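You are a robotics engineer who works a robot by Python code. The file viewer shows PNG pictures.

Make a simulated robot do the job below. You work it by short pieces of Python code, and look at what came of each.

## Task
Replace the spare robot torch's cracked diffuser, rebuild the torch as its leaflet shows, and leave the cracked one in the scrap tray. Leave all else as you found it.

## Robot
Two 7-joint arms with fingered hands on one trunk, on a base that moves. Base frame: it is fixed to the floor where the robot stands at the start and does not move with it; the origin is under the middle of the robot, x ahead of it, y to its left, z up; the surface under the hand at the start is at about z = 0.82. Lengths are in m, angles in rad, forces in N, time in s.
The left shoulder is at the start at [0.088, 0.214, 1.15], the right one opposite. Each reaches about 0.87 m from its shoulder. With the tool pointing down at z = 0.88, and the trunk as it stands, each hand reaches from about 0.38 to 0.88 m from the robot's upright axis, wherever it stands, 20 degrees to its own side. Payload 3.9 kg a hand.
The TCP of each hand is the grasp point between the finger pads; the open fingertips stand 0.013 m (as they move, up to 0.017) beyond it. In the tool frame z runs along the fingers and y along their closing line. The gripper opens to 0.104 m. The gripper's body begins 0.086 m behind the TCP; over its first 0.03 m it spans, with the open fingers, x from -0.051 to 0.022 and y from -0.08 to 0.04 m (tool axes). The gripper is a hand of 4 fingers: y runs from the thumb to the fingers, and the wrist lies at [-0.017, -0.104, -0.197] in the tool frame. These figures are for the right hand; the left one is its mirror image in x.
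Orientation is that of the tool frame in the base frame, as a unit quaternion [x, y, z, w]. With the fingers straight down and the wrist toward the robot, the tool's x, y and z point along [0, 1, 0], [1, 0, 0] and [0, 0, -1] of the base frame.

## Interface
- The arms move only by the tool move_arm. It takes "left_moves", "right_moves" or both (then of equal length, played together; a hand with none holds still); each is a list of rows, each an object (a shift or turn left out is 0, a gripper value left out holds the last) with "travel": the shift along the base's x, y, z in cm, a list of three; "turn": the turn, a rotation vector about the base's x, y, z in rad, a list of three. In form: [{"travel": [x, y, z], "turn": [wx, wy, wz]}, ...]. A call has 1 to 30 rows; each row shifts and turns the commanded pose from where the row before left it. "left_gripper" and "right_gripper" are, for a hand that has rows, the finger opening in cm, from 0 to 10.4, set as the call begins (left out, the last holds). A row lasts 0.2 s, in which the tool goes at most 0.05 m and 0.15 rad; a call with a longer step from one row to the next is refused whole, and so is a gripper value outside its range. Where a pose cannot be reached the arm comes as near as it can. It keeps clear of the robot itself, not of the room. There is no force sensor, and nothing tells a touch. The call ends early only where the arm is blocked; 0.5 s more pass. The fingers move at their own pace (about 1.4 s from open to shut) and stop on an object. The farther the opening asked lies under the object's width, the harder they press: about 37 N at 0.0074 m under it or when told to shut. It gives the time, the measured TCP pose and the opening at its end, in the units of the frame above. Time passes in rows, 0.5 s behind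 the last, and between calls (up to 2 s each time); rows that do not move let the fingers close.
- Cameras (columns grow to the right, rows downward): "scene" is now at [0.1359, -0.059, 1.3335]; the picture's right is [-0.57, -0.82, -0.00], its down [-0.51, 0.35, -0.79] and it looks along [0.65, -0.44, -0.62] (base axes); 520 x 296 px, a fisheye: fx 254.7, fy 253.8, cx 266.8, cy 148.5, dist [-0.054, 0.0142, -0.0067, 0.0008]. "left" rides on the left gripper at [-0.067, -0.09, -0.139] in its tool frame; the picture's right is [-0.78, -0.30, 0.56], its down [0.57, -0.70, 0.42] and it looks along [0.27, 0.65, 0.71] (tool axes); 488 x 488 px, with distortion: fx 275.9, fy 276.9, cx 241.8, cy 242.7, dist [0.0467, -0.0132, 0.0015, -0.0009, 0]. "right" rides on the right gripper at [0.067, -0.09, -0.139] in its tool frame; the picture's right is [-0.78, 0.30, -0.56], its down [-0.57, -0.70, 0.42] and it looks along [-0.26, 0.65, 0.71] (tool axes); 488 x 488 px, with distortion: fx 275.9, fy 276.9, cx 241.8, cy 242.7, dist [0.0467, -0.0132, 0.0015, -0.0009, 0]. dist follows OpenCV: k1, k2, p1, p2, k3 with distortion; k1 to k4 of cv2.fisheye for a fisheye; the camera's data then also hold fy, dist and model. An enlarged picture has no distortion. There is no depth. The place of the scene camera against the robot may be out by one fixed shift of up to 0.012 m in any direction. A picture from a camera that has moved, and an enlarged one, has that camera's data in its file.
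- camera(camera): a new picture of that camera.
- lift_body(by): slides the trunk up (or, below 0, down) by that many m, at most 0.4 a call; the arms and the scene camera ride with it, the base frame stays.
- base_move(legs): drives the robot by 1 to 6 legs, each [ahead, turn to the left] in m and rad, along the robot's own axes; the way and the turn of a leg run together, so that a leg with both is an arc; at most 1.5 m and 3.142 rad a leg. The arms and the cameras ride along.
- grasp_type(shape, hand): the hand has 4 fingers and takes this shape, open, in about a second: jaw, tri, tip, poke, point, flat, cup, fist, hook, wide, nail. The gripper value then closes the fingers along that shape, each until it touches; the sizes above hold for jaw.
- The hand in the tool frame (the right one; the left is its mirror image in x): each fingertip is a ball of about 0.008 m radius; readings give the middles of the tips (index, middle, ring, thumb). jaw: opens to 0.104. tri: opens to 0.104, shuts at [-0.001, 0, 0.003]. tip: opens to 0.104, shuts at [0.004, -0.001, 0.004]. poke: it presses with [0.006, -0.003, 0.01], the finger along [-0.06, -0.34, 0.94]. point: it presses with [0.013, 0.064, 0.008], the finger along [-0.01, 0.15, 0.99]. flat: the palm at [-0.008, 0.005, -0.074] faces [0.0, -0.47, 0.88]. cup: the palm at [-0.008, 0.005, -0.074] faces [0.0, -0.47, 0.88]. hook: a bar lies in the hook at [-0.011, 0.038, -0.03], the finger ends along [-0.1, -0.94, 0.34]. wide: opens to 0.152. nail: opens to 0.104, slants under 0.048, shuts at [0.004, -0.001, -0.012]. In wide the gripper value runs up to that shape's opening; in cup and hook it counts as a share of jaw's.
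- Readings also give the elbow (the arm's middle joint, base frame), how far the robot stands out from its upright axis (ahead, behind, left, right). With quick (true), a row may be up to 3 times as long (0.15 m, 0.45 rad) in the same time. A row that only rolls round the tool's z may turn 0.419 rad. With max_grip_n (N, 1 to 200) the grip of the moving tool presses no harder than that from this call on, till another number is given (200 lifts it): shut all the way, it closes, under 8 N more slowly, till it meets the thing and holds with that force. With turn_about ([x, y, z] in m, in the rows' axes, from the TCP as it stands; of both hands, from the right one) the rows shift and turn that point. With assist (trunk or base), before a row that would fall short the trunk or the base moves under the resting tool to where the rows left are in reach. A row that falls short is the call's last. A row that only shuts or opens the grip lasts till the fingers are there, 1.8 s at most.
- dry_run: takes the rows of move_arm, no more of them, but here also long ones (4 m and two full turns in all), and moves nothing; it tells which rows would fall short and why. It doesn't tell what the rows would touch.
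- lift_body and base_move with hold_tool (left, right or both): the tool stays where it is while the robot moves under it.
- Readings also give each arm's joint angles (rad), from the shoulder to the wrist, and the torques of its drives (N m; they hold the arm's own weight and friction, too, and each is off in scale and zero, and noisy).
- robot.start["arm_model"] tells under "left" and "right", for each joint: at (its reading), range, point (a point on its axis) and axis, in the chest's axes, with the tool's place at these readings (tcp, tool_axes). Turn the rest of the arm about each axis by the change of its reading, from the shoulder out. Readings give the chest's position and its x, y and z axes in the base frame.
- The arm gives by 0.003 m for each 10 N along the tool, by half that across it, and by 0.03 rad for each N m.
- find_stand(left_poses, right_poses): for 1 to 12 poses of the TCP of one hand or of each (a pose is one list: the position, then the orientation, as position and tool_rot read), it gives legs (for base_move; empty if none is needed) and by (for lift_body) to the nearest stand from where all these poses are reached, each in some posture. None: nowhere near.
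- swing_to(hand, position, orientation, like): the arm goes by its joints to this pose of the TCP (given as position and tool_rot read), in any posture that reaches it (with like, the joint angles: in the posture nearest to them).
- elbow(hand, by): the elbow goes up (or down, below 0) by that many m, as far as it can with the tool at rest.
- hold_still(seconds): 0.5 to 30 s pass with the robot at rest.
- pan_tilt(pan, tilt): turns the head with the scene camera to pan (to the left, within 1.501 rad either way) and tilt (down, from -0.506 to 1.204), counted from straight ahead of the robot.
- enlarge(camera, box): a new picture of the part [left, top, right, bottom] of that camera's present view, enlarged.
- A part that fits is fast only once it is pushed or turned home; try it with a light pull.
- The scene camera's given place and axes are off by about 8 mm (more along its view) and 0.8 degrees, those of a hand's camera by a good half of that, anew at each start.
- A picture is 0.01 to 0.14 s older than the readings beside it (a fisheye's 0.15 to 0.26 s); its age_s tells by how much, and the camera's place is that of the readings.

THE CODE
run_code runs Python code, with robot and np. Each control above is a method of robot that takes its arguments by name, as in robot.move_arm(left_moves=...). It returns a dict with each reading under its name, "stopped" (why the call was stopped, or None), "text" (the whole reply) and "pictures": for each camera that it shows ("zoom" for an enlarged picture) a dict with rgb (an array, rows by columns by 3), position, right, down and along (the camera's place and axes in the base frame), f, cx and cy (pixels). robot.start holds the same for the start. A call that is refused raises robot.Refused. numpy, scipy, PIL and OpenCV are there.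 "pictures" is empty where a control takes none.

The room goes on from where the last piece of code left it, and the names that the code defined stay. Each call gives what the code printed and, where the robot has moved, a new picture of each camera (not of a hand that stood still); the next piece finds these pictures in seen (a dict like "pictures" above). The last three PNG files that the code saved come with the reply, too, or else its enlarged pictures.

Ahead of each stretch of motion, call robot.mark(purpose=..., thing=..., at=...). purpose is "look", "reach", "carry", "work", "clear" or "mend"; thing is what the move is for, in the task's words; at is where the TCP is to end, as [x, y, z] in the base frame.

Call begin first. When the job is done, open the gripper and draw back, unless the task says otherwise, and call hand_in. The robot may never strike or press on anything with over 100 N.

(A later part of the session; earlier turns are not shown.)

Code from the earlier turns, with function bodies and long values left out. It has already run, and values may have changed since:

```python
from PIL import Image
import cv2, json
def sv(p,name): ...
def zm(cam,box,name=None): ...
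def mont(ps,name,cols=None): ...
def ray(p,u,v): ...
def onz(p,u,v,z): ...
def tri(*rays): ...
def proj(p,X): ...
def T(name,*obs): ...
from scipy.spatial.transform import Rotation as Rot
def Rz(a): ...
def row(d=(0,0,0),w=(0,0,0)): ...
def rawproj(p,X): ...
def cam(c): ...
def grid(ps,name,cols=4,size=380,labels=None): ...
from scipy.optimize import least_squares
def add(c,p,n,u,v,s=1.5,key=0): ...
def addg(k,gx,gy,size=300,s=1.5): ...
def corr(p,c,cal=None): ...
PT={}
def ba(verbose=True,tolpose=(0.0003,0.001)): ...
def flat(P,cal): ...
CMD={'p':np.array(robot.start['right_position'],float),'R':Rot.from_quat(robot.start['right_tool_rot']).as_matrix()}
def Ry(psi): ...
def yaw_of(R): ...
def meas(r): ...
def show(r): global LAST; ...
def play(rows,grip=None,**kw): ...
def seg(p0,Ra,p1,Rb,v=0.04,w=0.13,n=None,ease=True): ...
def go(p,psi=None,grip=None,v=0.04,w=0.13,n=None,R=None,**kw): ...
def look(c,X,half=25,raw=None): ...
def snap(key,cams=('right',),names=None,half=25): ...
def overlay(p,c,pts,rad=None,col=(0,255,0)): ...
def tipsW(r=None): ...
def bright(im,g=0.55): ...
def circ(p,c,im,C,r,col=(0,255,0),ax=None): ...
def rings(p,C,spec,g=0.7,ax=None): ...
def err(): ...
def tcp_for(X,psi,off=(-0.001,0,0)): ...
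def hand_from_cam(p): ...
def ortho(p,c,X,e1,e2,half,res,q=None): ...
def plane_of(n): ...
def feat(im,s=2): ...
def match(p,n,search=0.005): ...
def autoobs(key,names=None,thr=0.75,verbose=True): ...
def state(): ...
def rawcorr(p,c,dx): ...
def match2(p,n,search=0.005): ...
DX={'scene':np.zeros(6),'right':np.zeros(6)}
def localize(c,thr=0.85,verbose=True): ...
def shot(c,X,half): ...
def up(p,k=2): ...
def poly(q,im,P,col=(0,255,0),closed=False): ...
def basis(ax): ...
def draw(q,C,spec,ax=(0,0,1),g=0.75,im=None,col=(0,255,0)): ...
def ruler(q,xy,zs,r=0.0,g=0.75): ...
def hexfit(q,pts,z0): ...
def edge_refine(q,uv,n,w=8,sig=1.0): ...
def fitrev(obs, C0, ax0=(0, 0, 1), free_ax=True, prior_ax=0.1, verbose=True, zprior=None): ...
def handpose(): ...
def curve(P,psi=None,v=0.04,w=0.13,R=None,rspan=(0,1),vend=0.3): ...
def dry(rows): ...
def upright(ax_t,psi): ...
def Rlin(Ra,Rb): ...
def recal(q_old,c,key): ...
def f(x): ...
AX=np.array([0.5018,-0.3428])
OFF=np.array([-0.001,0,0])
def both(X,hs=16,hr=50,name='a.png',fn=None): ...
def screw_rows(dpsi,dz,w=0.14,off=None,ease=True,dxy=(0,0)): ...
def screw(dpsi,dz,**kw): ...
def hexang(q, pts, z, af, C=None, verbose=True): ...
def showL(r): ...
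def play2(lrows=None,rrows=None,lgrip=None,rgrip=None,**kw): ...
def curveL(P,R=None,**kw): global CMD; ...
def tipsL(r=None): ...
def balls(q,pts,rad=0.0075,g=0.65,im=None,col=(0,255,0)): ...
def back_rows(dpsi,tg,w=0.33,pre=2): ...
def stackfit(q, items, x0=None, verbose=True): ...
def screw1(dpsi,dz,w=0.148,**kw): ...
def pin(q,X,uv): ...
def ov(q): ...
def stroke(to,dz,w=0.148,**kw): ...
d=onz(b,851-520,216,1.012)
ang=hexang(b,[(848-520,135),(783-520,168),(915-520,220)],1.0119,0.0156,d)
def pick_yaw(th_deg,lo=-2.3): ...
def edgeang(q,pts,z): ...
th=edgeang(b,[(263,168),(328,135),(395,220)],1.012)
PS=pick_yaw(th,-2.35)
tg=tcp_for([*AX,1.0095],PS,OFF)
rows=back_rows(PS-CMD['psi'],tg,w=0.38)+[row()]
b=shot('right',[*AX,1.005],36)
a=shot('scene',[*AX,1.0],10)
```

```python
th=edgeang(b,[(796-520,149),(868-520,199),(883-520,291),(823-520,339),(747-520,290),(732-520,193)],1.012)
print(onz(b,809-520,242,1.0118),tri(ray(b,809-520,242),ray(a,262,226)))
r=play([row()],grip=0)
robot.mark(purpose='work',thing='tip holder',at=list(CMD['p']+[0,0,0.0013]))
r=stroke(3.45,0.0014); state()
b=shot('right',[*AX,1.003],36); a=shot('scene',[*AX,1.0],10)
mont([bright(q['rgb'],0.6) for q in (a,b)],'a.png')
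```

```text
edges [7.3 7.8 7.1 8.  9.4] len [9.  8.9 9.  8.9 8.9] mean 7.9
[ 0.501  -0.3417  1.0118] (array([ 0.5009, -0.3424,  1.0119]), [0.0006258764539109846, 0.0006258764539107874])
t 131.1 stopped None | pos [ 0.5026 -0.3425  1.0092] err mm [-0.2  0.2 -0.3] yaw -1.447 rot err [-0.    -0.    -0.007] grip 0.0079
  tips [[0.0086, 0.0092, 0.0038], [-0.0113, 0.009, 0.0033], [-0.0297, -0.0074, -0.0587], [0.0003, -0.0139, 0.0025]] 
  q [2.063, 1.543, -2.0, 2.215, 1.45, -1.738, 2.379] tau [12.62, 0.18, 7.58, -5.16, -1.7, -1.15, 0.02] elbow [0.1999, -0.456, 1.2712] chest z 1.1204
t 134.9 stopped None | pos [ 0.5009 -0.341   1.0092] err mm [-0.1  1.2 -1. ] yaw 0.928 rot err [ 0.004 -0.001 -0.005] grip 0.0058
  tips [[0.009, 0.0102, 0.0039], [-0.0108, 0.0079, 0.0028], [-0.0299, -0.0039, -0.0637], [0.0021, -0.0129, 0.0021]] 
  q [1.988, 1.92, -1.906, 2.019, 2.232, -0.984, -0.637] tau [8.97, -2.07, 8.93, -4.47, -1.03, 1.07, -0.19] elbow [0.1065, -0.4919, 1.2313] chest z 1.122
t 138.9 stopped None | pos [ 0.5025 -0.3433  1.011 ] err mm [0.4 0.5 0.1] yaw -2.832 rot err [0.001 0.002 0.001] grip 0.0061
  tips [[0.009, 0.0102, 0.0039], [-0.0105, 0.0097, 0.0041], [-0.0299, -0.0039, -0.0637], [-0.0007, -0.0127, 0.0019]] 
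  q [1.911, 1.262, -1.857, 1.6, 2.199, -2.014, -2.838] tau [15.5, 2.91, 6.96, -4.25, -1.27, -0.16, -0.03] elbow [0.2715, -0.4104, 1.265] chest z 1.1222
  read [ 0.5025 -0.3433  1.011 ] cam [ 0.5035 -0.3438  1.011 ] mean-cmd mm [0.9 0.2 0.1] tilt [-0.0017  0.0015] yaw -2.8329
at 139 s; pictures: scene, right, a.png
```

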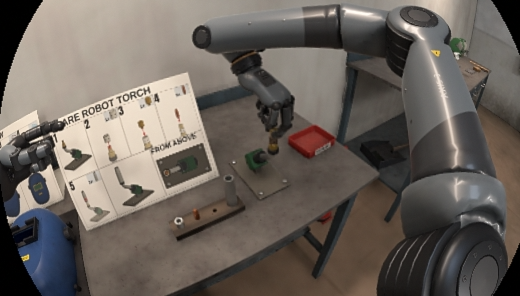

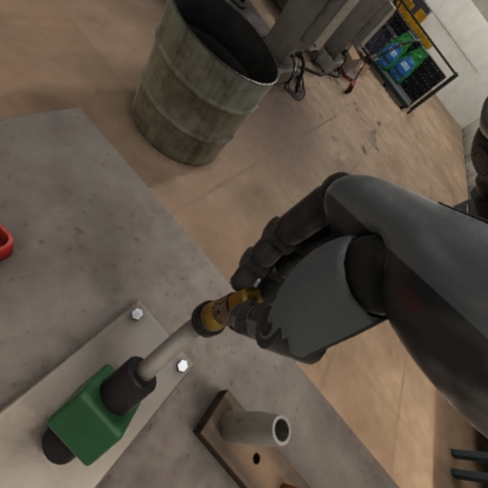

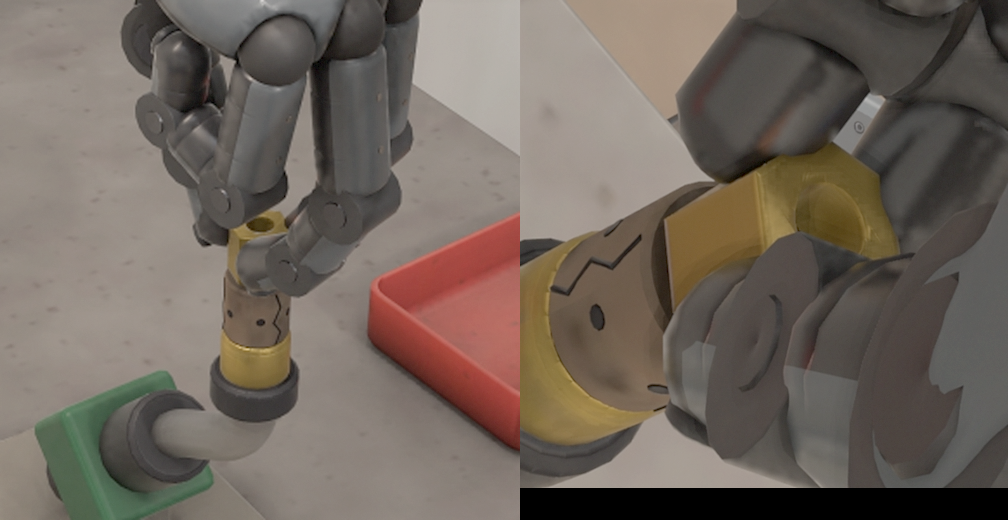

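```python
def regrip(PS,z,op=0.034,thing='tip holder',dxy=(0,0)):
    tg=tcp_for([*AX,z],PS,OFF)+[dxy[0],dxy[1],0]
    rows=back_rows(PS-CMD['psi'],tg,w=0.38)+[row()]
    robot.mark(purpose='reach',thing=thing,at=list(tg))
    r=play(rows,grip=op); CMD['psi']=PS; return r
def pics(z=1.003,name='a.png',hr=36):
    global a,b
    b=shot('right',[*AX,z],hr); a=shot('scene',[*AX,z],10); mont([bright(q['rgb'],0.6) for q in (a,b)],name)
r=regrip(3.45-5*np.pi/3,1.0106,dxy=(0,0.0004)); state(); pics(1.006,'b.png')
r=play([row()],grip=0)
robot.mark(purpose='work',thing='tip holder',at=list(CMD['p']+[0,0,0.0022]))
r=stroke(3.45,0.0022); state(); pics()
```

```text
t 143.8 stopped None | pos [ 0.5034 -0.3436  1.0086] err mm [ 0.6 -1.  -2. ] yaw -1.789 rot err [-0.003 -0.006 -0.003] grip 0.0356
  tips [[0.0084, 0.0245, 0.004], [-0.0108, 0.0252, 0.004], [-0.0303, -0.007, -0.0537], [0.0, -0.0261, 0.0014]] 
  q [2.054, 1.426, -1.984, 2.075, 1.655, -1.84, 2.662] tau [12.54, 0.16, 7.68, -3.82, -1.02, -0.65, -0.03] elbow [0.2265, -0.4338, 1.2791] chest z 1.1213
  read [ 0.5034 -0.3436  1.0086] cam [ 0.5039 -0.3424  1.0082] mean-cmd mm [ 0.9 -0.4 -2.2] tilt [ 0.0061 -0.0007] yaw -1.7902
t 145.8 stopped None | pos [ 0.5033 -0.3434  1.0083] err mm [ 0.5 -0.8 -2.3] yaw -1.787 rot err [-0.001 -0.006 -0.001] grip 0.0087
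  tips [[0.0078, 0.0089, 0.0033], [-0.0113, 0.0102, 0.0039], [-0.0299, -0.0077, -0.0574], [0.0004, -0.0146, 0.002]] 
  q [2.054, 1.426, -1.984, 2.075, 1.653, -1.84, 2.658] tau [13.1, 0.14, 7.55, -3.69, -1.41, -0.58, -0.01] elbow [0.2265, -0.4338, 1.2791] chest z 1.1213
t 149.8 stopped None | pos [ 0.5011 -0.3408  1.0099] err mm [-0.   0.9 -1.8] yaw 0.756 rot err [-0.002 -0.006 -0.003] grip 0.0074
  tips [[0.0077, 0.0089, 0.0036], [-0.01, 0.0078, 0.0029], [-0.0297, -0.0037, -0.0646], [0.001, -0.0139, 0.0016]] 
  q [2.019, 1.977, -1.936, 2.117, 2.065, -0.918, -0.384] tau [11.19, -2.33, 10.75, -5.6, -1.47, 1.47, -0.27] elbow [0.0912, -0.4945, 1.2253] chest z 1.1209
t 154.0 stopped None | pos [ 0.5021 -0.3443  1.0116] err mm [-0.  -0.9 -1.2] yaw -2.841 rot err [ 0.005  0.004 -0.007] grip 0.0074
  tips [[0.0075, 0.0104, 0.0039], [-0.0103, 0.0101, 0.0036], [-0.0297, -0.0037, -0.0646], [-0.0003, -0.011, 0.0014]] 
  q [1.925, 1.258, -1.871, 1.595, 2.211, -2.012, -2.838] tau [19.3, 2.35, 8.65, -4.92, -1.48, -0.89, 0.12] elbow [0.2692, -0.4083, 1.2676] chest z 1.1211
  read [ 0.5021 -0.3443  1.0116] cam [ 0.5038 -0.3443  1.011 ] mean-cmd mm [ 0.9 -0.9 -1.5] tilt [-0.0039  0.0046] yaw -2.8410
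at 154 s; pictures: scene, b.png, a.png
```

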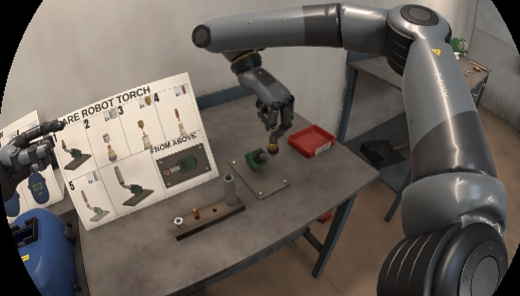

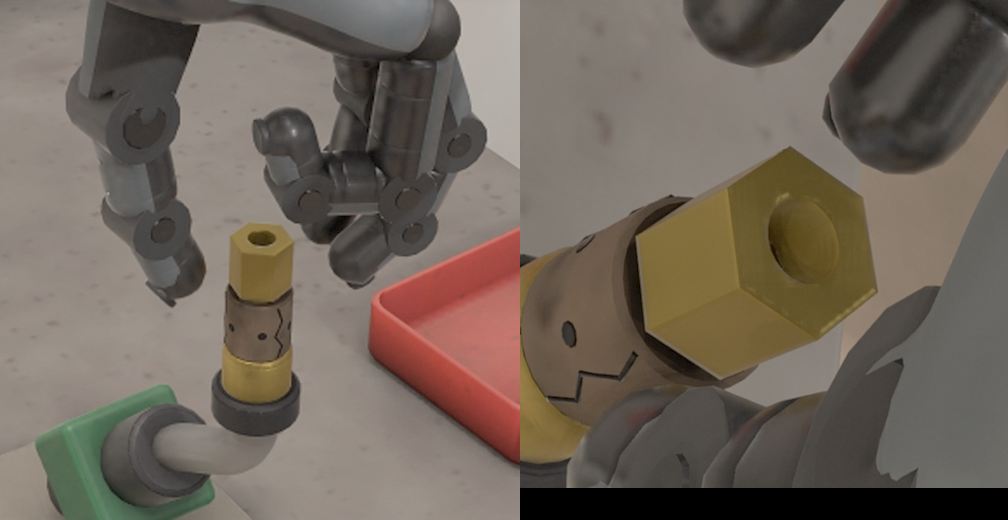

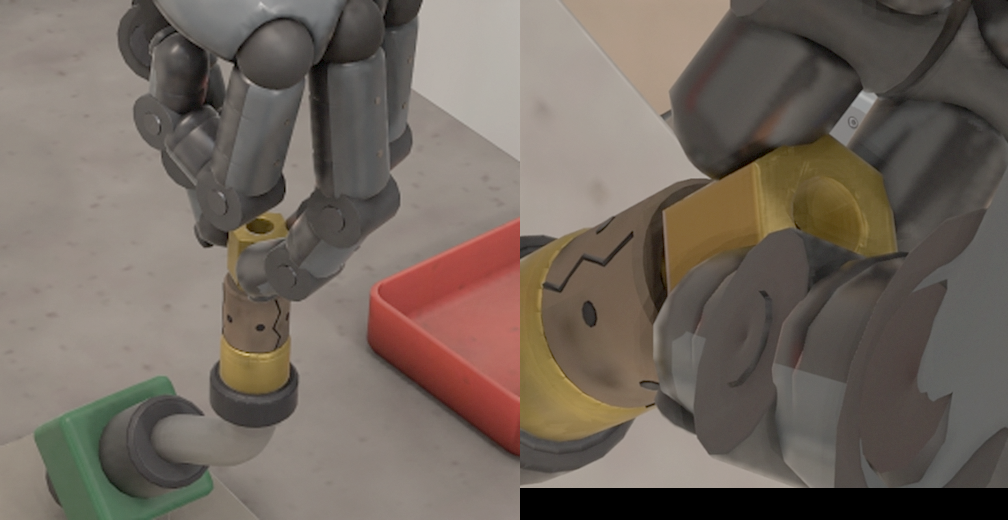

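```python
r=regrip(3.45-5*np.pi/3,1.0132,dxy=(-0.0004,0.0006)); state(); localize('scene'); pics(1.008)
```

```text
t 159.2 stopped None | pos [ 0.5025 -0.3424  1.0134] err mm [0.1 0.  0.2] yaw -1.797 rot err [ 0.002 -0.002 -0.011] grip 0.0336
  tips [[0.0087, 0.025, 0.0038], [-0.0113, 0.0249, 0.0043], [-0.03, -0.0072, -0.0542], [-0.0001, -0.026, 0.0024]] 
  q [2.075, 1.421, -1.997, 2.068, 1.67, -1.843, 2.662] tau [12.44, -0.4, 7.43, -4.08, -1.22, -0.75, -0.07] elbow [0.2253, -0.4334, 1.2826] chest z 1.1216
  read [ 0.5025 -0.3424  1.0134] cam [ 0.5051 -0.3421  1.0128] mean-cmd mm [ 1.4  0.1 -0.1] tilt [0.0034 0.0023] yaw -1.7975
 loc scene ['lf0', 'lf2', 'lf3', 'lf4', 'boltA', 'boltB', 'h2', 'boltC'] dx mm/mrad [ 0.1 -0.1 -0.3  0.   0.  -0. ] rms 0.21
at 159 s; pictures: scene, right, a.png
```

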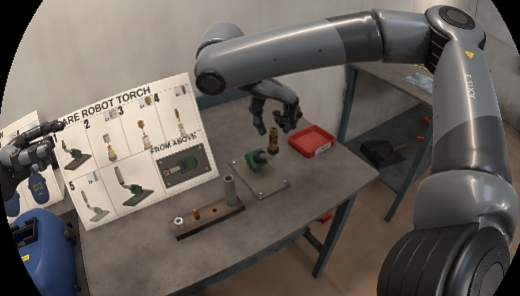

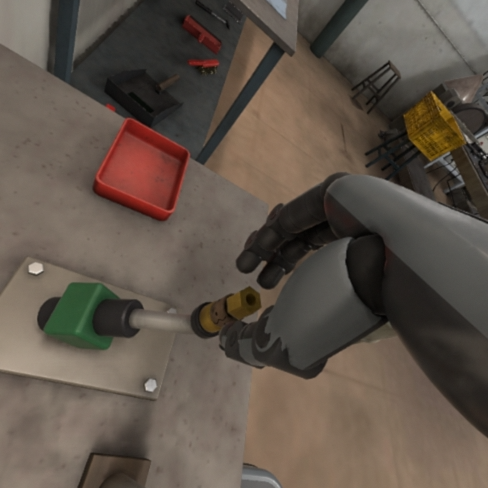

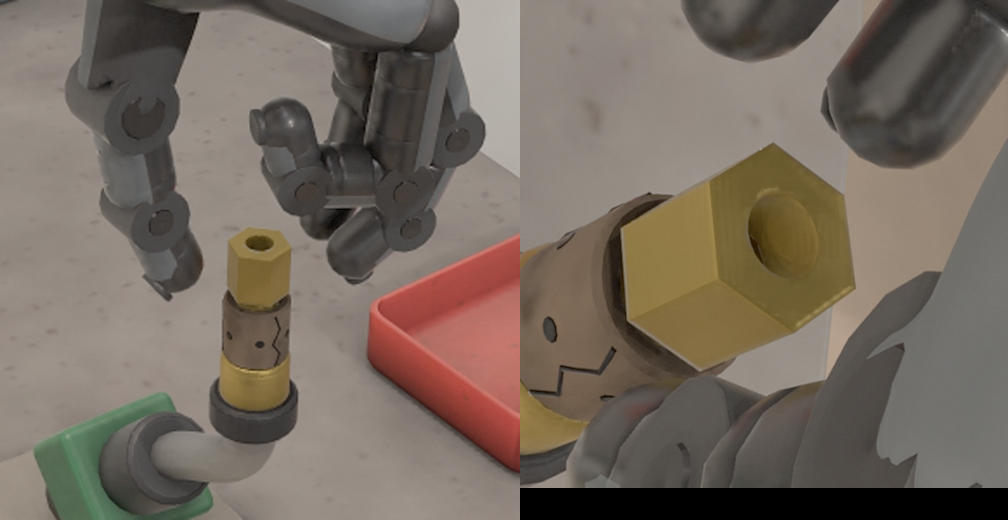

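```python
th=edgeang(b,[(773-520,143),(844-520,194),(855-520,288),(793-520,334),(717-520,280),(707-520,180)],1.0142)
r=play([row((0,0,-0.001)),row()])
r=play([row()],grip=0,max_grip_n=20)
robot.mark(purpose='work',thing='tip holder',at=list(CMD['p']+[0,0,0.003]))
r=stroke(2.95,0.0030); state(); pics(1.006)
```

```text
edges [46.4 44.5 45.8 45.4 45.6] len [9.  9.2 9.2 9.1 9.3] mean 45.5
t 159.6 stopped None | pos [ 0.5032 -0.3416  1.0115] err mm [ 0.8  0.8 -0.7] yaw -1.795 rot err [ 0.002 -0.002 -0.009] grip 0.0336
  tips [[0.0087, 0.025, 0.0038], [-0.0113, 0.0249, 0.0043], [-0.03, -0.0072, -0.0542], [-0.0001, -0.026, 0.0024]] 
  q [2.073, 1.419, -1.997, 2.068, 1.669, -1.841, 2.662] tau [13.21, -0.23, 7.02, -4.31, -1.17, -0.68, -0.05] elbow [0.2255, -0.4315, 1.2833] chest z 1.1216
t 161.3 stopped None | pos [ 0.5033 -0.3438  1.0115] err mm [ 0.9 -1.4 -0.7] yaw -1.795 rot err [-0.    -0.    -0.009] grip 0.0083
  tips [[0.0083, 0.0083, 0.0045], [-0.0107, 0.0115, 0.0042], [-0.0308, -0.007, -0.0589], [0.0, -0.0138, 0.0029]] 
  q [2.072, 1.422, -1.998, 2.07, 1.667, -1.84, 2.66] tau [13.68, -0.38, 7.41, -3.74, -1.18, -0.76, -0.03] elbow [0.226, -0.435, 1.2825] chest z 1.1215
t 164.9 stopped None | pos [ 0.5006 -0.3412  1.0124] err mm [-0.3  0.1 -1.3] yaw 0.500 rot err [ 0.    -0.007 -0.008] grip 0.0056
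  tips [[0.0071, 0.0082, 0.0041], [-0.0117, 0.0104, 0.0039], [-0.0298, -0.0046, -0.0637], [0.0002, -0.0147, 0.0029]] 
  q [2.101, 2.037, -2.025, 2.232, 1.789, -0.876, 0.024] tau [9.89, -3.17, 10.31, -4.93, -1.78, 1.53, -0.16] elbow [0.0772, -0.4965, 1.2139] chest z 1.1212
t 168.8 stopped None | pos [ 0.5034 -0.3441  1.0148] err mm [ 2.2 -0.9 -0.4] yaw 2.942 rot err [ 0.002  0.001 -0.008] grip 0.0066
  tips [[0.0079, 0.0089, 0.004], [-0.0107, 0.0107, 0.0033], [-0.0298, -0.0046, -0.0637], [-0.0011, -0.0115, 0.002]] 
  q [1.911, 1.274, -1.878, 1.45, 2.428, -1.962, -2.457] tau [16.89, 1.07, 6.88, -4.1, -0.21, -0.18, -0.07] elbow [0.2688, -0.4112, 1.266] chest z 1.1231
  read [ 0.5034 -0.3441  1.0148] cam [ 0.5045 -0.3432  1.0151] mean-cmd mm [ 2.8 -0.5 -0.2] tilt [-0.0006  0.001 ] yaw 2.9404
at 169 s; pictures: scene, right, a.png
```

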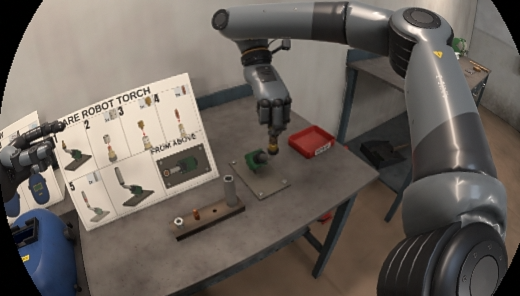

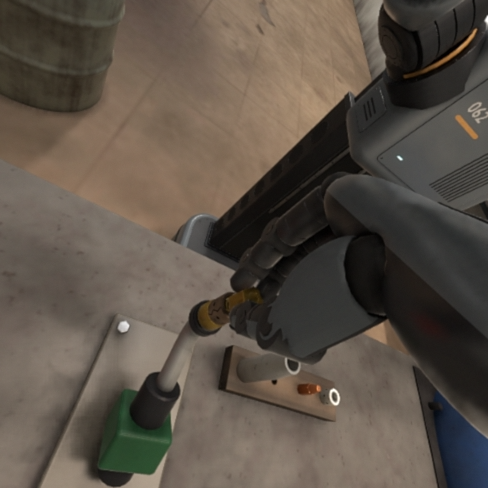

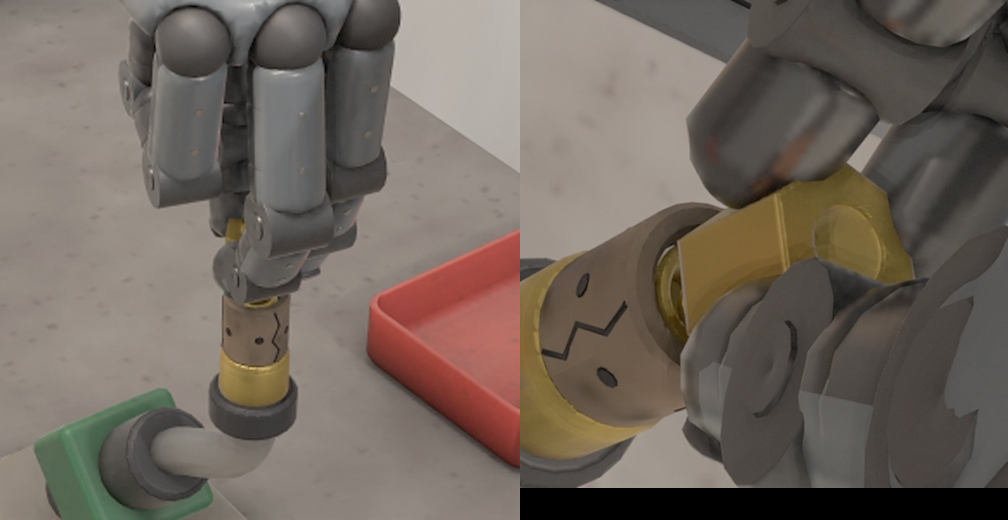

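```python
robot.mark(purpose='carry',thing='tip holder',at=list(CMD['p']+[0,0,0.003]))
r=play([row((0.0005,0,0.0015)),row((0.0005,0,0.0015)),row(),row()]); state(); pics(1.006)
```

```text
t 169.7 stopped None | pos [ 0.5039 -0.343   1.0183] err mm [1.7 0.2 0.1] yaw 2.942 rot err [ 0.003 -0.    -0.008] grip 0.0083
  tips [[0.0079, 0.0089, 0.004], [-0.0107, 0.0107, 0.0033], [-0.0298, -0.0046, -0.0637], [-0.0006, -0.0132, 0.002]] 
  q [1.913, 1.271, -1.874, 1.442, 2.431, -1.969, -2.456] tau [16.21, 2.13, 7.66, -3.55, -0.39, -0.66, 0.02] elbow [0.2688, -0.4112, 1.266] chest z 1.1231
  read [ 0.5039 -0.343   1.0183] cam [ 0.5057 -0.344   1.0179] mean-cmd mm [ 2.6 -0.3 -0.1] tilt [0.     0.0013] yaw 2.9409
at 170 s; pictures: scene, a.png
```

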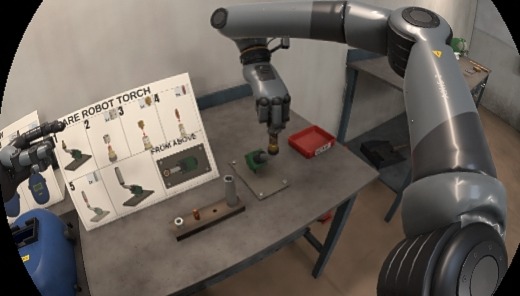

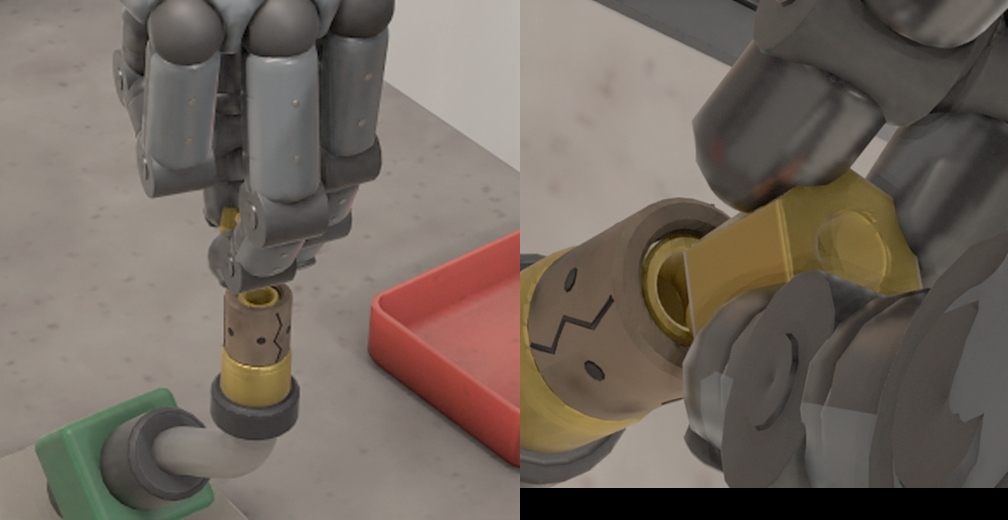

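```python
PS=0.74; tg=tcp_for([*PT['h2'][:2],0.89],PS,OFF); p=CMD['p']
rows=curve([p+[0,0,0.045],[p[0],p[1]+0.05,1.075],[tg[0],tg[1],1.05],[tg[0],tg[1],0.97],tg],PS,rspan=(0.05,0.72),w=0.148,vend=0.5); print(len(rows)); 
mx=max(np.linalg.norm(x['turn']) for x in rows); print(mx); dry(rows)
Pw=np.cumsum([np.array(x['travel'])/100 for x in rows],0)+p; Yw=np.cumsum([x['turn'][2] for x in rows])+CMD['psi']; print(np.c_[Pw,Yw])
```

```text
31
0.13297665277052012
Traceback (most recent call last):
  File "code82", line 4, in <module>
    mx=max(np.linalg.norm(x['turn']) for x in rows); print(mx); dry(rows)
                                                                ~~~^^^^^^
  File "code28", line 15, in dry
    r=robot.dry_run(right_moves=rows); print('dry:',r['right hand would fall short'] if 'right hand would fall short' in r else r['text'][:200]); return r
Refused: the rows must be a list of 1 to 30 entries
at 170 s; pictures: none, as the robot has not moved
```

```python
rows=curve([p+[0,0,0.045],[p[0],p[1]+0.05,1.075],[tg[0],tg[1],1.05],[tg[0],tg[1],0.97],tg],PS,rspan=(0.05,0.74),w=0.163,vend=0.5); print(len(rows)); 
mx=max(np.linalg.norm(x['turn']) for x in rows); print(mx); dry(rows)
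Pw=np.cumsum([np.array(x['travel'])/100 for x in rows],0)+p; Yw=np.cumsum([x['turn'][2] for x in rows])+CMD['psi']; print(np.c_[Pw,Yw])
```

```text
27
0.1482416592851773
dry: every row is in reach
right fingertips at the last pose, as now bent (base frame): [[0.504, -0.165, 0.886], [0.519, -0.178, 0.886], [0.519, -0.203, 0.954], [0.494, -0.187, 0.888]]
[[ 0.5022 -0.343   1.0251  2.95  ]
 [ 0.5022 -0.3421  1.0332  2.95  ]
 [ 0.5022 -0.3399  1.0422  2.8773]
 [ 0.5022 -0.3354  1.0516  2.7779]
 [ 0.5022 -0.3276  1.0598  2.6692]
 [ 0.5022 -0.3166  1.0651  2.5522]
 [ 0.5022 -0.3038  1.0676  2.4278]
 [ 0.5022 -0.2902  1.068   2.2972]
 [ 0.5022 -0.276   1.0672  2.1611]
 [ 0.5021 -0.2614  1.0655  2.0207]
 [ 0.5021 -0.2466  1.0625  1.8769]
 [ 0.5021 -0.232   1.0579  1.7306]
 [ 0.502  -0.2179  1.0516  1.5828]
 [ 0.502  -0.2051  1.0428  1.4346]
 [ 0.502  -0.1947  1.0315  1.2868]
 [ 0.502  -0.1874  1.0181  1.1405]
 [ 0.502  -0.183   1.0037  0.9967]
 [ 0.502  -0.1805  0.9892  0.8563]
 [ 0.502  -0.179   0.9751  0.74  ]
 [ 0.5019 -0.1782  0.9614  0.74  ]
 [ 0.5019 -0.1778  0.9484  0.74  ]
 [ 0.5019 -0.1775  0.9362  0.74  ]
 [ 0.5019 -0.1774  0.9248  0.74  ]
 [ 0.5019 -0.1774  0.9144  0.74  ]
 [ 0.5019 -0.1773  0.905   0.74  ]
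 [ 0.5019 -0.1773  0.8969  0.74  ]
 [ 0.5019 -0.1773  0.89    0.74  ]]
at 170 s; pictures: scene
```

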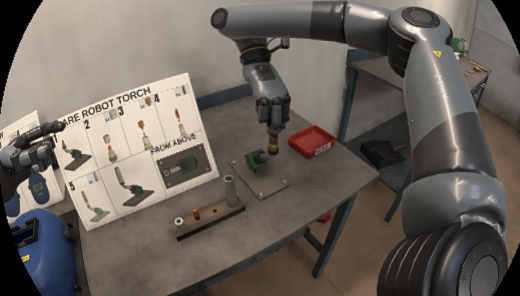

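```python
robot.mark(purpose='carry',thing='tip holder',at=list(tg))
r=play(rows+[row(),row()]); CMD['psi']=PS; state()
SKIP={'peg','bc1','bc2','h1'}
localize('scene'); localize('right'); hp,hR=handpose(); print(hp)
C=hp+hR@np.array([-0.001,0,0.0135])
a=shot('scene',C,12); b=shot('right',C+[0,0,0.003],42)
Image.fromarray(bright(up(a)['rgb'],0.6)).save('a.png'); Image.fromarray(bright(up(b)['rgb'],0.6)).save('b.png')
```

```text
t 175.6 stopped None | pos [ 0.5037 -0.1757  0.8894] err mm [ 1.8  1.6 -0.6] yaw 0.732 rot err [ 0.006 -0.001 -0.008] grip 0.0072
  tips [[0.0069, 0.0093, 0.0036], [-0.0107, 0.0107, 0.0033], [-0.0298, -0.0046, -0.0637], [-0.0018, -0.0139, 0.0019]] 
  q [1.89, 1.567, -2.194, 2.337, 1.199, -0.415, 0.567] tau [11.88, 0.66, 7.58, -1.93, -0.62, 0.67, -0.08] elbow [0.1995, -0.4659, 1.2456] chest z 1.1216
  read [ 0.5037 -0.1757  0.8894] cam [ 0.5038 -0.1773  0.8908] mean-cmd mm [1.8 0.9 0.1] tilt [-0.      0.0046] yaw 0.7328
 loc scene ['lf0', 'lf3', 'lf4', 'boltA', 'boltB', 'h2'] dx mm/mrad [-0.1  0.   0.2 -0.  -0.   0. ] rms 0.12
 loc right ['h2'] dx mm/mrad [-0.7  0.1 -0.1 -0.  -0.3  0.1] rms 0.33
[ 0.5031 -0.1771  0.8904]
at 176 s; pictures: scene, right, a.png, b.png
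```

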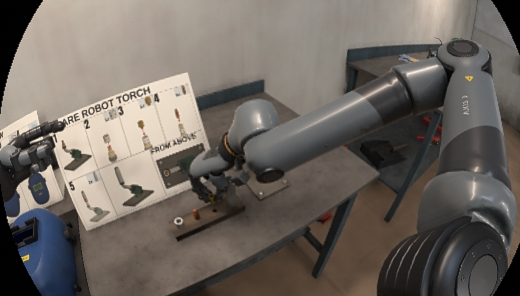

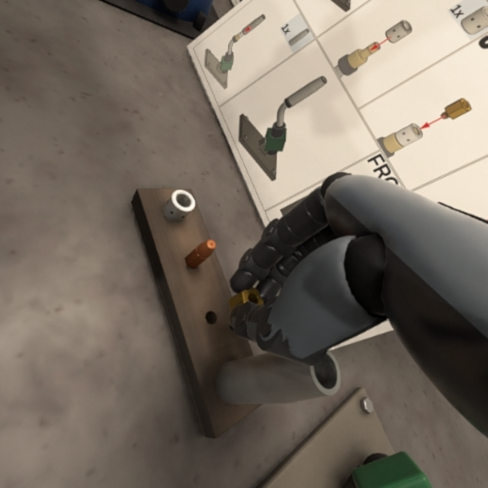

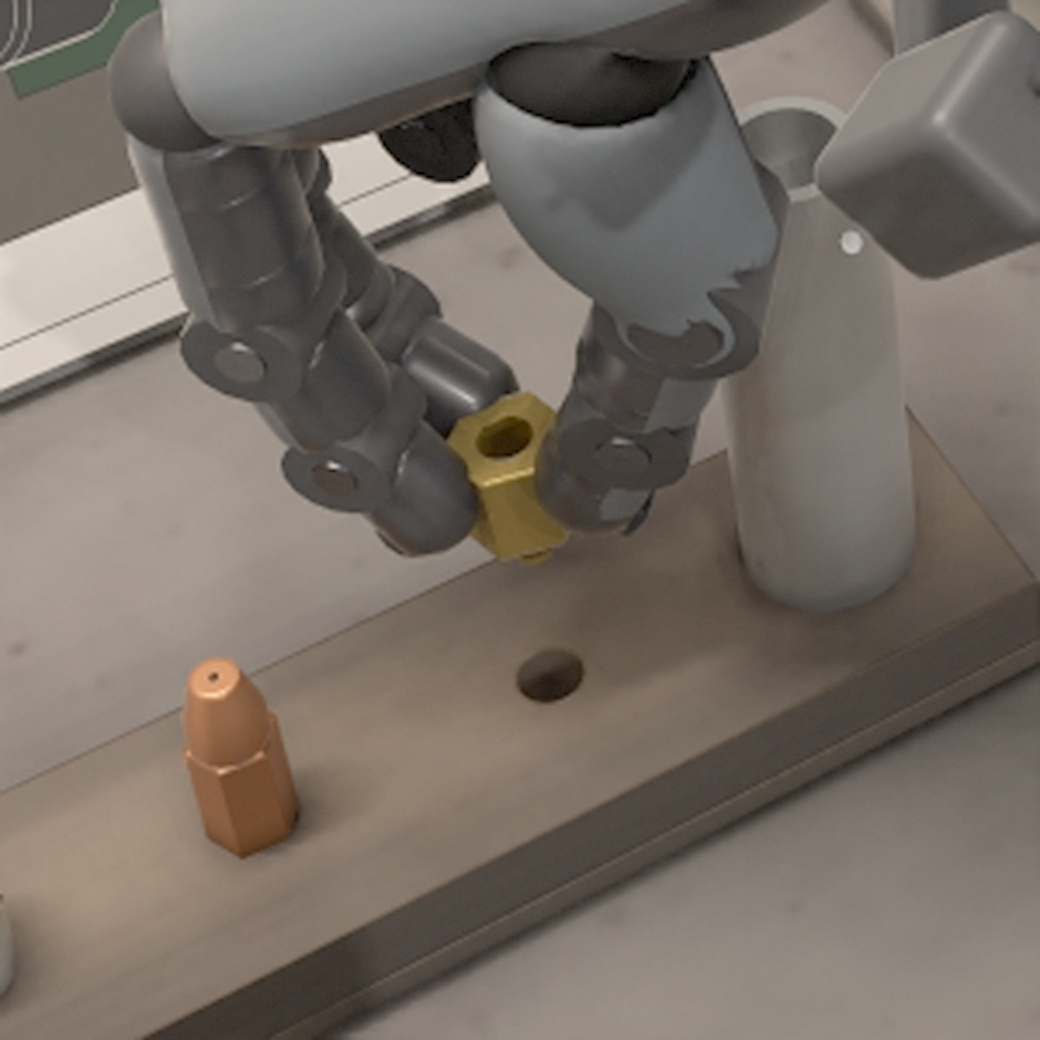

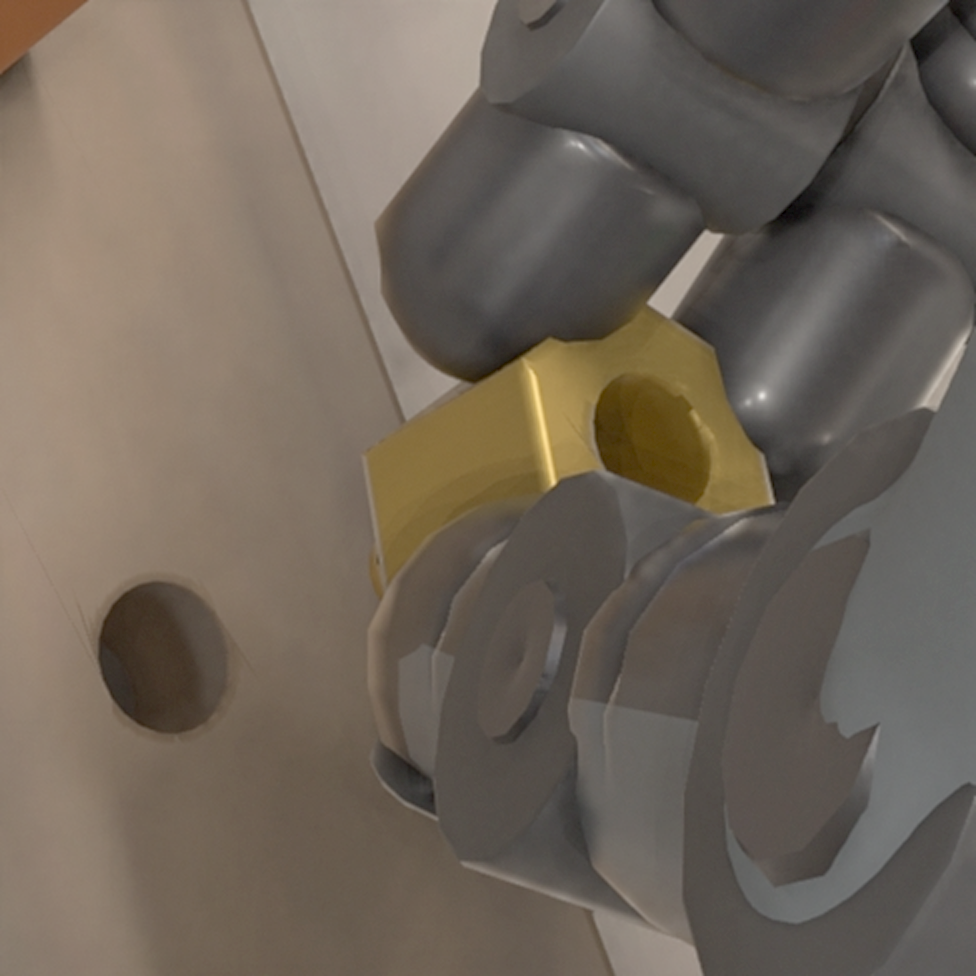

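```python
def fithex(obs,C0,ax0=(0,0,1),verbose=True):
    # obs: (q,u,v,kind,dz,r): 'cor' hexagon corner (r = across flats), 'pt' axis point, 'rim' circle, 'side' cylinder outline, 'edge' point on a vertical hexagon edge
    def un(x):
        a=np.array([x[3],x[4],1.]); return x[:3],a/np.linalg.norm(a),x[5]
    def f(x):
        C,a,th=un(x); e1,e2,_=basis(a); r=[]
        for q,u,v,kind,dz,rad in obs:
            w=np.linalg.norm(C-q['position'])/q['f']/0.00015   # to units of 0.15 mm
            if kind=='cor':
                e=[proj(q,C+a*dz+rad/np.sqrt(3)*(np.cos(th+k*np.pi/3)*e1+np.sin(th+k*np.pi/3)*e2))-[u,v] for k in range(6)]; r+=list(min(e,key=np.linalg.norm)*w)
            elif kind=='pt': r+=list((proj(q,C+a*dz)-[u,v])*w)
            elif kind=='side':
                o,d=ray(q,u,v); n=np.cross(a,d); n/=np.linalg.norm(n); r.append((abs((o-C)@n)-rad)/0.00015)
            else:
                t=np.linspace(0,2*np.pi,721); W=C+a*dz+rad*(np.cos(t)[:,None]*e1+np.sin(t)[:,None]*e2)-q['position']
                z=W@q['along']; P=np.stack([q['cx']+q['f']*(W@q['right'])/z,q['cy']+q['f']*(W@q['down'])/z],1)
                i=np.argmin(((P[:-1]-[u,v])**2).sum(1)); tg=P[i+1]-P[i-1 if i else -2]; nn=np.array([tg[1],-tg[0]])/np.linalg.norm(tg)
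                if nn@(P[i]-P.mean(0))<0: nn=-nn
                r.append((np.array([u,v])-P[i])@nn*w)
        return np.array(r+list((x[3:5]-np.array(ax0[:2])/ax0[2])/0.1)+list((x[:3]-C0)/0.02)+[x[5]*0.01])
    s=min((least_squares(f,np.r_[C0,np.array(ax0[:2])/ax0[2],t],x_scale=[0.001]*3+[0.02]*3,loss='soft_l1',f_scale=2) for t in (0,0.35,0.7)),key=lambda s:s.cost)
    C,a,th=un(s.x)
    if verbose:
        sd=np.sqrt(np.diag(np.linalg.inv(s.jac.T@s.jac))); print(' fit C',C,'axis',a,'corner deg %.1f'%(np.degrees(th)%60),'sd',np.round(sd*1000,2),'res',np.round(s.fun[:-6],1))
    return C,a,th
HH=0.0157; HAF=0.0156
au,bu=pin(up(a),PT['h2'],(550,675)),pin(up(b),PT['h2'],(165,657))
ob=[(au,504,437,'pt',HH,0),(au,527,393,'cor',HH,HAF),(au,478,484,'cor',HH,HAF),(au,533,473,'cor',HH,HAF),(au,499,560,'cor',0,HAF),(au,536,564,'rim',-0.009,0.003),
    (bu,524,356,'cor',HH,HAF),(bu,644,305,'cor',HH,HAF),(bu,763,455,'cor',HH,HAF),(bu,363,455,'cor',0,HAF),(bu,595,415,'rim',HH,0.004),(bu,635,373,'rim',HH,0.004),(bu,712,470,'rim',HH,0.004),(bu,370,570,'rim',-0.009,0.003)]
C,ax,th=fithex(ob,C)
def hsp(th): return [(HH,0.004),(HH,HAF/2,th),(0,HAF/2,th),(-0.009,0.003)]
Image.fromarray(np.hstack([draw(au,C,hsp(th),ax,g=0.6)[270:770,270:770],cv2.resize(draw(bu,C,hsp(th),ax,g=0.6),(500,500),interpolation=cv2.INTER_AREA)])).save('a.png')
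hol_t=hR.T@(C-hp); holax_t=hR.T@ax; print(hol_t,holax_t)
nz=shot('right',[0.502,-0.224,0.928],30); sv(nz,'b.png')
```

```text
pin shift px [-1.1 -1.4] mm [-0.18 -0.22]
 pin shift px [ 0.6 -1.2] mm [ 0.04 -0.08]
 fit C [ 0.5052 -0.1806  0.8754] axis [0.0775 0.0883 0.9931] corner deg 4.6 sd [ 0.42  0.12  0.42 13.52  9.29 20.62] res [  0.6   0.9   9.9  -1.3  -6.4   1.1   2.2  -0.1  -0.4  -2.6  -2.5   3.3
  -2.7  -2.9  -0.7  -4.1 -21.4   4.9   0.9   0.7   3.9   0.6   0.5]
[-0.0041 -0.0009  0.0149] [ 0.0165  0.1178 -0.9929]
at 176 s; pictures: a.png, b.png
```

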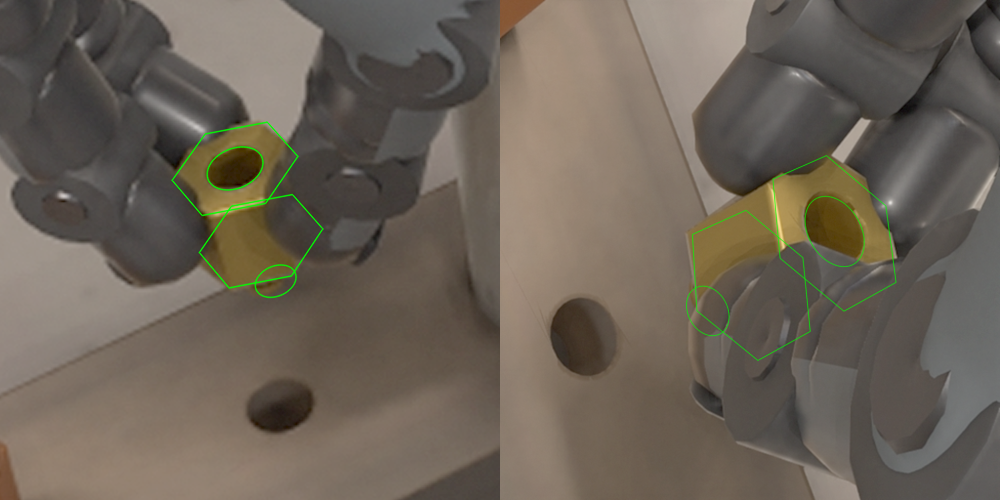

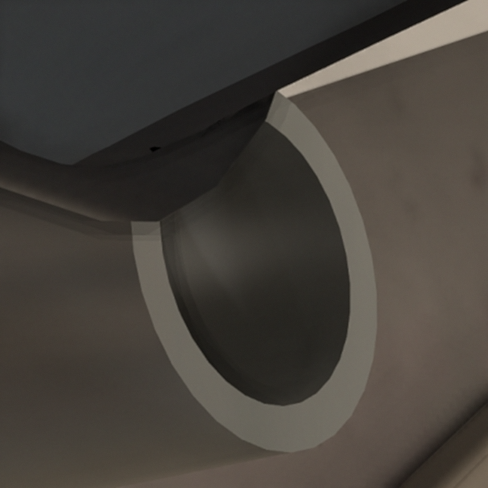

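```python
hstud_t=hol_t-holax_t*0.009
Rg=Rot.from_rotvec(np.cross(CMD['R']@holax_t,[0,0,1.])*0.25).as_matrix()@CMD['R']
e=hp-CMD['p']; tg=PT['h2']+[0,0,0.004]-Rg@hstud_t-e*[0.5,0.5,0]; print(tg-CMD['p'])
robot.mark(purpose='carry',thing='tip holder',at=list(tg))
r=play(seg(CMD['p'],CMD['R'],tg,Rg,v=0.008)+[row(),row()]); state()
localize('scene'); localize('right'); hp,hR=handpose(); C=hp+hR@hol_t; ax=hR@holax_t; print('stud end',C-ax*0.009,'hole',PT['h2'],ax)
def ovh(q): return draw(q,C,hsp(th),ax,im=draw(q,PT['h2'],[(0,0.005)],col=(255,0,0),g=0.6))
a=shot('scene',C,12); b=shot('right',C+[0,0,0.003],42)
Image.fromarray(np.hstack([ovh(up(a))[270:770,270:770],cv2.resize(ovh(up(b)),(500,500),interpolation=cv2.INTER_AREA)])).save('a.png')
c=shot('left',C,20); sv(c,'b.png')
```

```text
[-0.0018  0.003  -0.0203]
t 176.9 stopped None | pos [ 0.5003 -0.1731  0.8715] err mm [0.2 1.2 1.8] yaw 0.735 rot err [-0.003 -0.001 -0.005] grip 0.0072
  tips [[0.0069, 0.0093, 0.0036], [-0.0107, 0.0107, 0.0033], [-0.0298, -0.0046, -0.0637], [-0.0018, -0.0139, 0.0019]] 
  q [1.782, 1.562, -2.173, 2.332, 0.995, -0.365, 0.7] tau [12.43, 2.3, 7.23, -0.85, -0.58, 0.59, -0.09] elbow [0.2039, -0.4682, 1.2306] chest z 1.1215
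  read [ 0.5003 -0.1731  0.8715] cam [ 0.5016 -0.1732  0.8696] mean-cmd mm [0.8 1.2 0.9] tilt [0.0199 0.021 ] yaw 0.7344
 loc scene ['lf0', 'lf3', 'lf4', 'boltA'] dx mm/mrad [ 0.1  0.   0.  -0.   0.   0.1] rms 0.12
 loc right [] dx mm/mrad [0. 0. 0. 0. 0. 0.] rms 0.0
stud end [ 0.5035 -0.1771  0.8457] hole [ 0.5026 -0.1781  0.8417] [0.0564 0.0691 0.996 ]
at 177 s; pictures: scene, right, a.png, b.png
```

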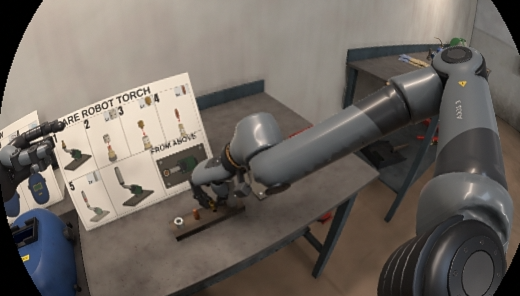

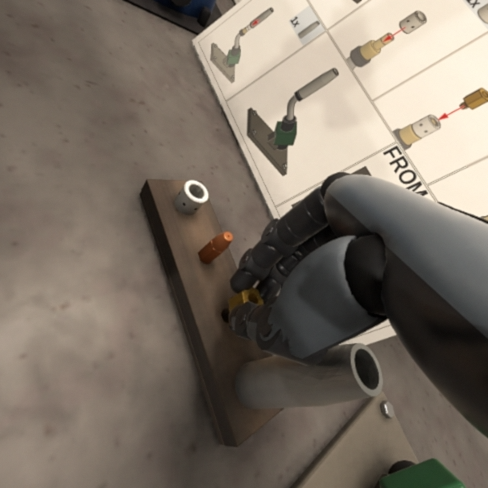

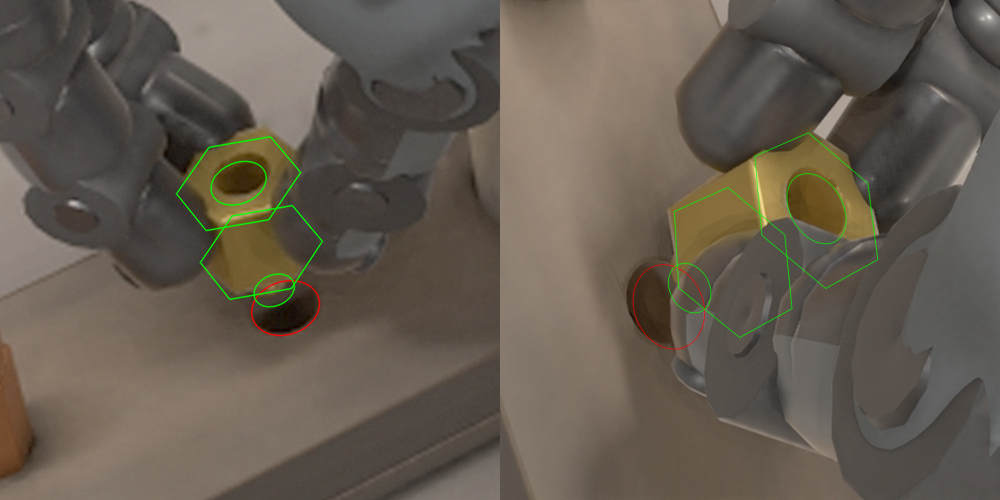

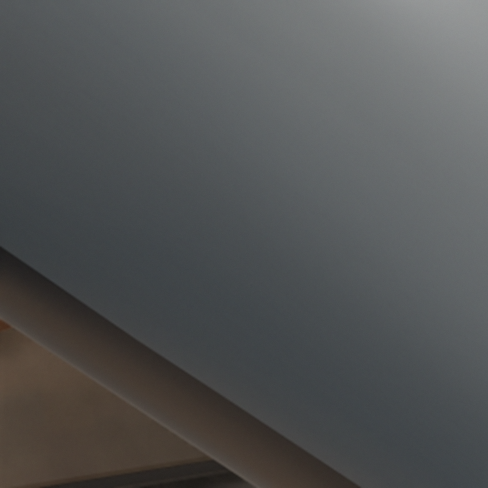

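```python
r=play([row((-0.0011,-0.0010,-0.0015)),row((0,0,-0.003)),row((0,0,-0.0035)),row(),row()]); state()
def chk():
    global hp,hR,C,ax,a,b
    localize('scene',verbose=False); localize('right'); hp,hR=handpose(); p,_=meas(LAST); hp=(hp+p)/2; C=hp+hR@hol_t; ax=hR@holax_t; print('hex bottom',C,'stud end',C-ax*0.009,'hole',PT['h2'],ax)
    a=shot('scene',C,12); b=shot('right',C+[0,0,0.003],42)
    Image.fromarray(np.hstack([ovh(up(a))[270:770,270:770],cv2.resize(ovh(up(b)),(500,500),interpolation=cv2.INTER_AREA)])).save('a.png')
chk()
```

```text
t 178.1 stopped None | pos [ 0.499  -0.1757  0.8614] err mm [-0.  -0.4 -0.3] yaw 0.735 rot err [-0.004 -0.002 -0.005] grip 0.0072
  tips [[0.0069, 0.0093, 0.0036], [-0.0107, 0.0107, 0.0033], [-0.0298, -0.0046, -0.0637], [-0.0018, -0.0139, 0.0019]] 
  q [1.744, 1.559, -2.164, 2.325, 0.939, -0.354, 0.731] tau [11.38, 2.06, 7.44, -0.94, -0.76, 0.68, 0.07] elbow [0.206, -0.4707, 1.2255] chest z 1.1215
  read [ 0.499  -0.1757  0.8614] cam [ 0.5004 -0.1753  0.8622] mean-cmd mm [ 0.7 -0.2  0.1] tilt [0.0203 0.0187] yaw 0.7351
 loc right ['lf0'] dx mm/mrad [ 0.4 -0.3 -0.3  0.3  0.3 -0. ] rms 0.28
hex bottom [ 0.5022 -0.1788  0.8471] stud end [ 0.5017 -0.1794  0.8381] hole [ 0.5026 -0.1781  0.8417] [0.057  0.0727 0.9956]
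at 178 s; pictures: scene, right, a.png
```

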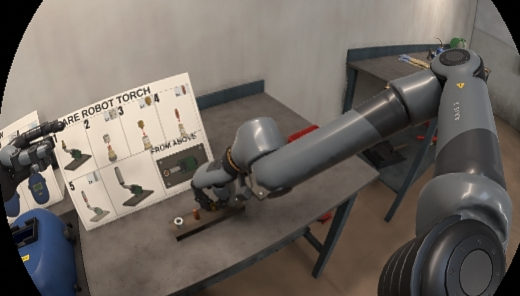

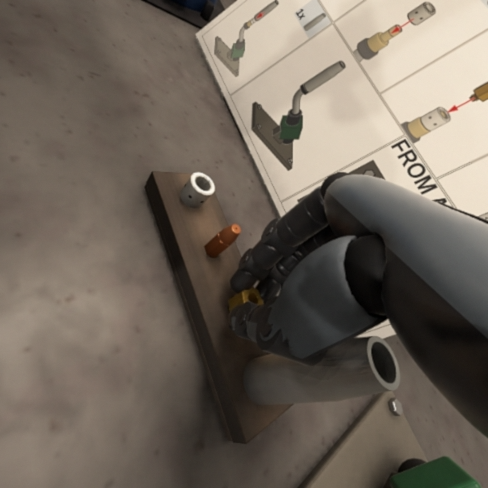

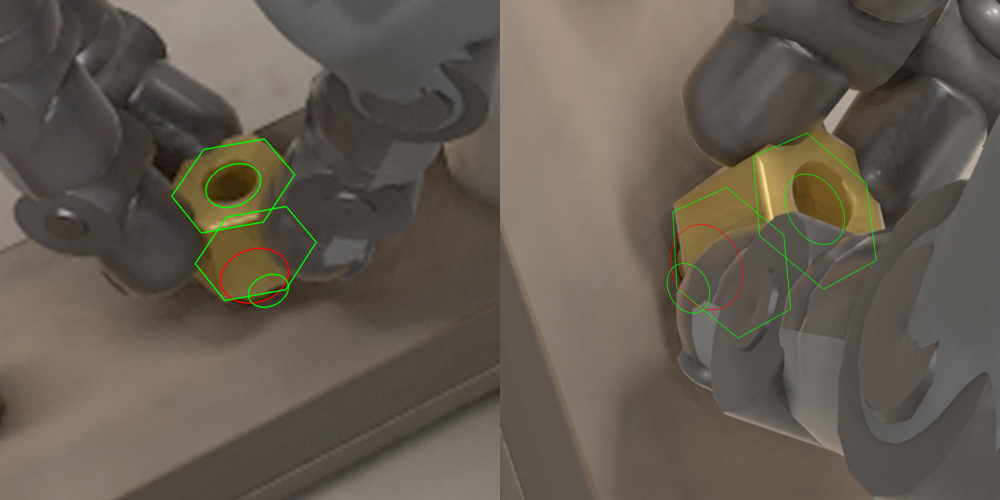

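```python
r=play([row((0.0003,0.0008,-0.002)),row((0,0,-0.0025)),row(),row()]); state(); chk()
```

```text
t 179.1 stopped None | pos [ 0.5    -0.1731  0.8567] err mm [ 0.7  1.4 -0.5] yaw 0.735 rot err [-0.003 -0.001 -0.005] grip 0.0073
  tips [[0.0082, 0.0092, 0.0033], [-0.0107, 0.0107, 0.0033], [-0.0298, -0.0046, -0.0637], [-0.001, -0.0128, 0.0012]] 
  q [1.717, 1.548, -2.154, 2.316, 0.904, -0.347, 0.756] tau [11.0, 2.16, 7.76, -1.64, -0.77, 0.63, 0.02] elbow [0.2081, -0.47, 1.2237] chest z 1.1215
  read [ 0.5    -0.1731  0.8567] cam [ 0.5003 -0.1746  0.8571] mean-cmd mm [ 0.8  0.7 -0.3] tilt [0.0196 0.0194] yaw 0.7344
 loc right ['lf0'] dx mm/mrad [ 0.1 -0.1 -0.1  0.1  0.1 -0. ] rms 0.08
hex bottom [ 0.5026 -0.1771  0.842 ] stud end [ 0.5021 -0.1778  0.8331] hole [ 0.5026 -0.1781  0.8417] [0.0569 0.0721 0.9958]
at 179 s; pictures: scene, right, a.png
```

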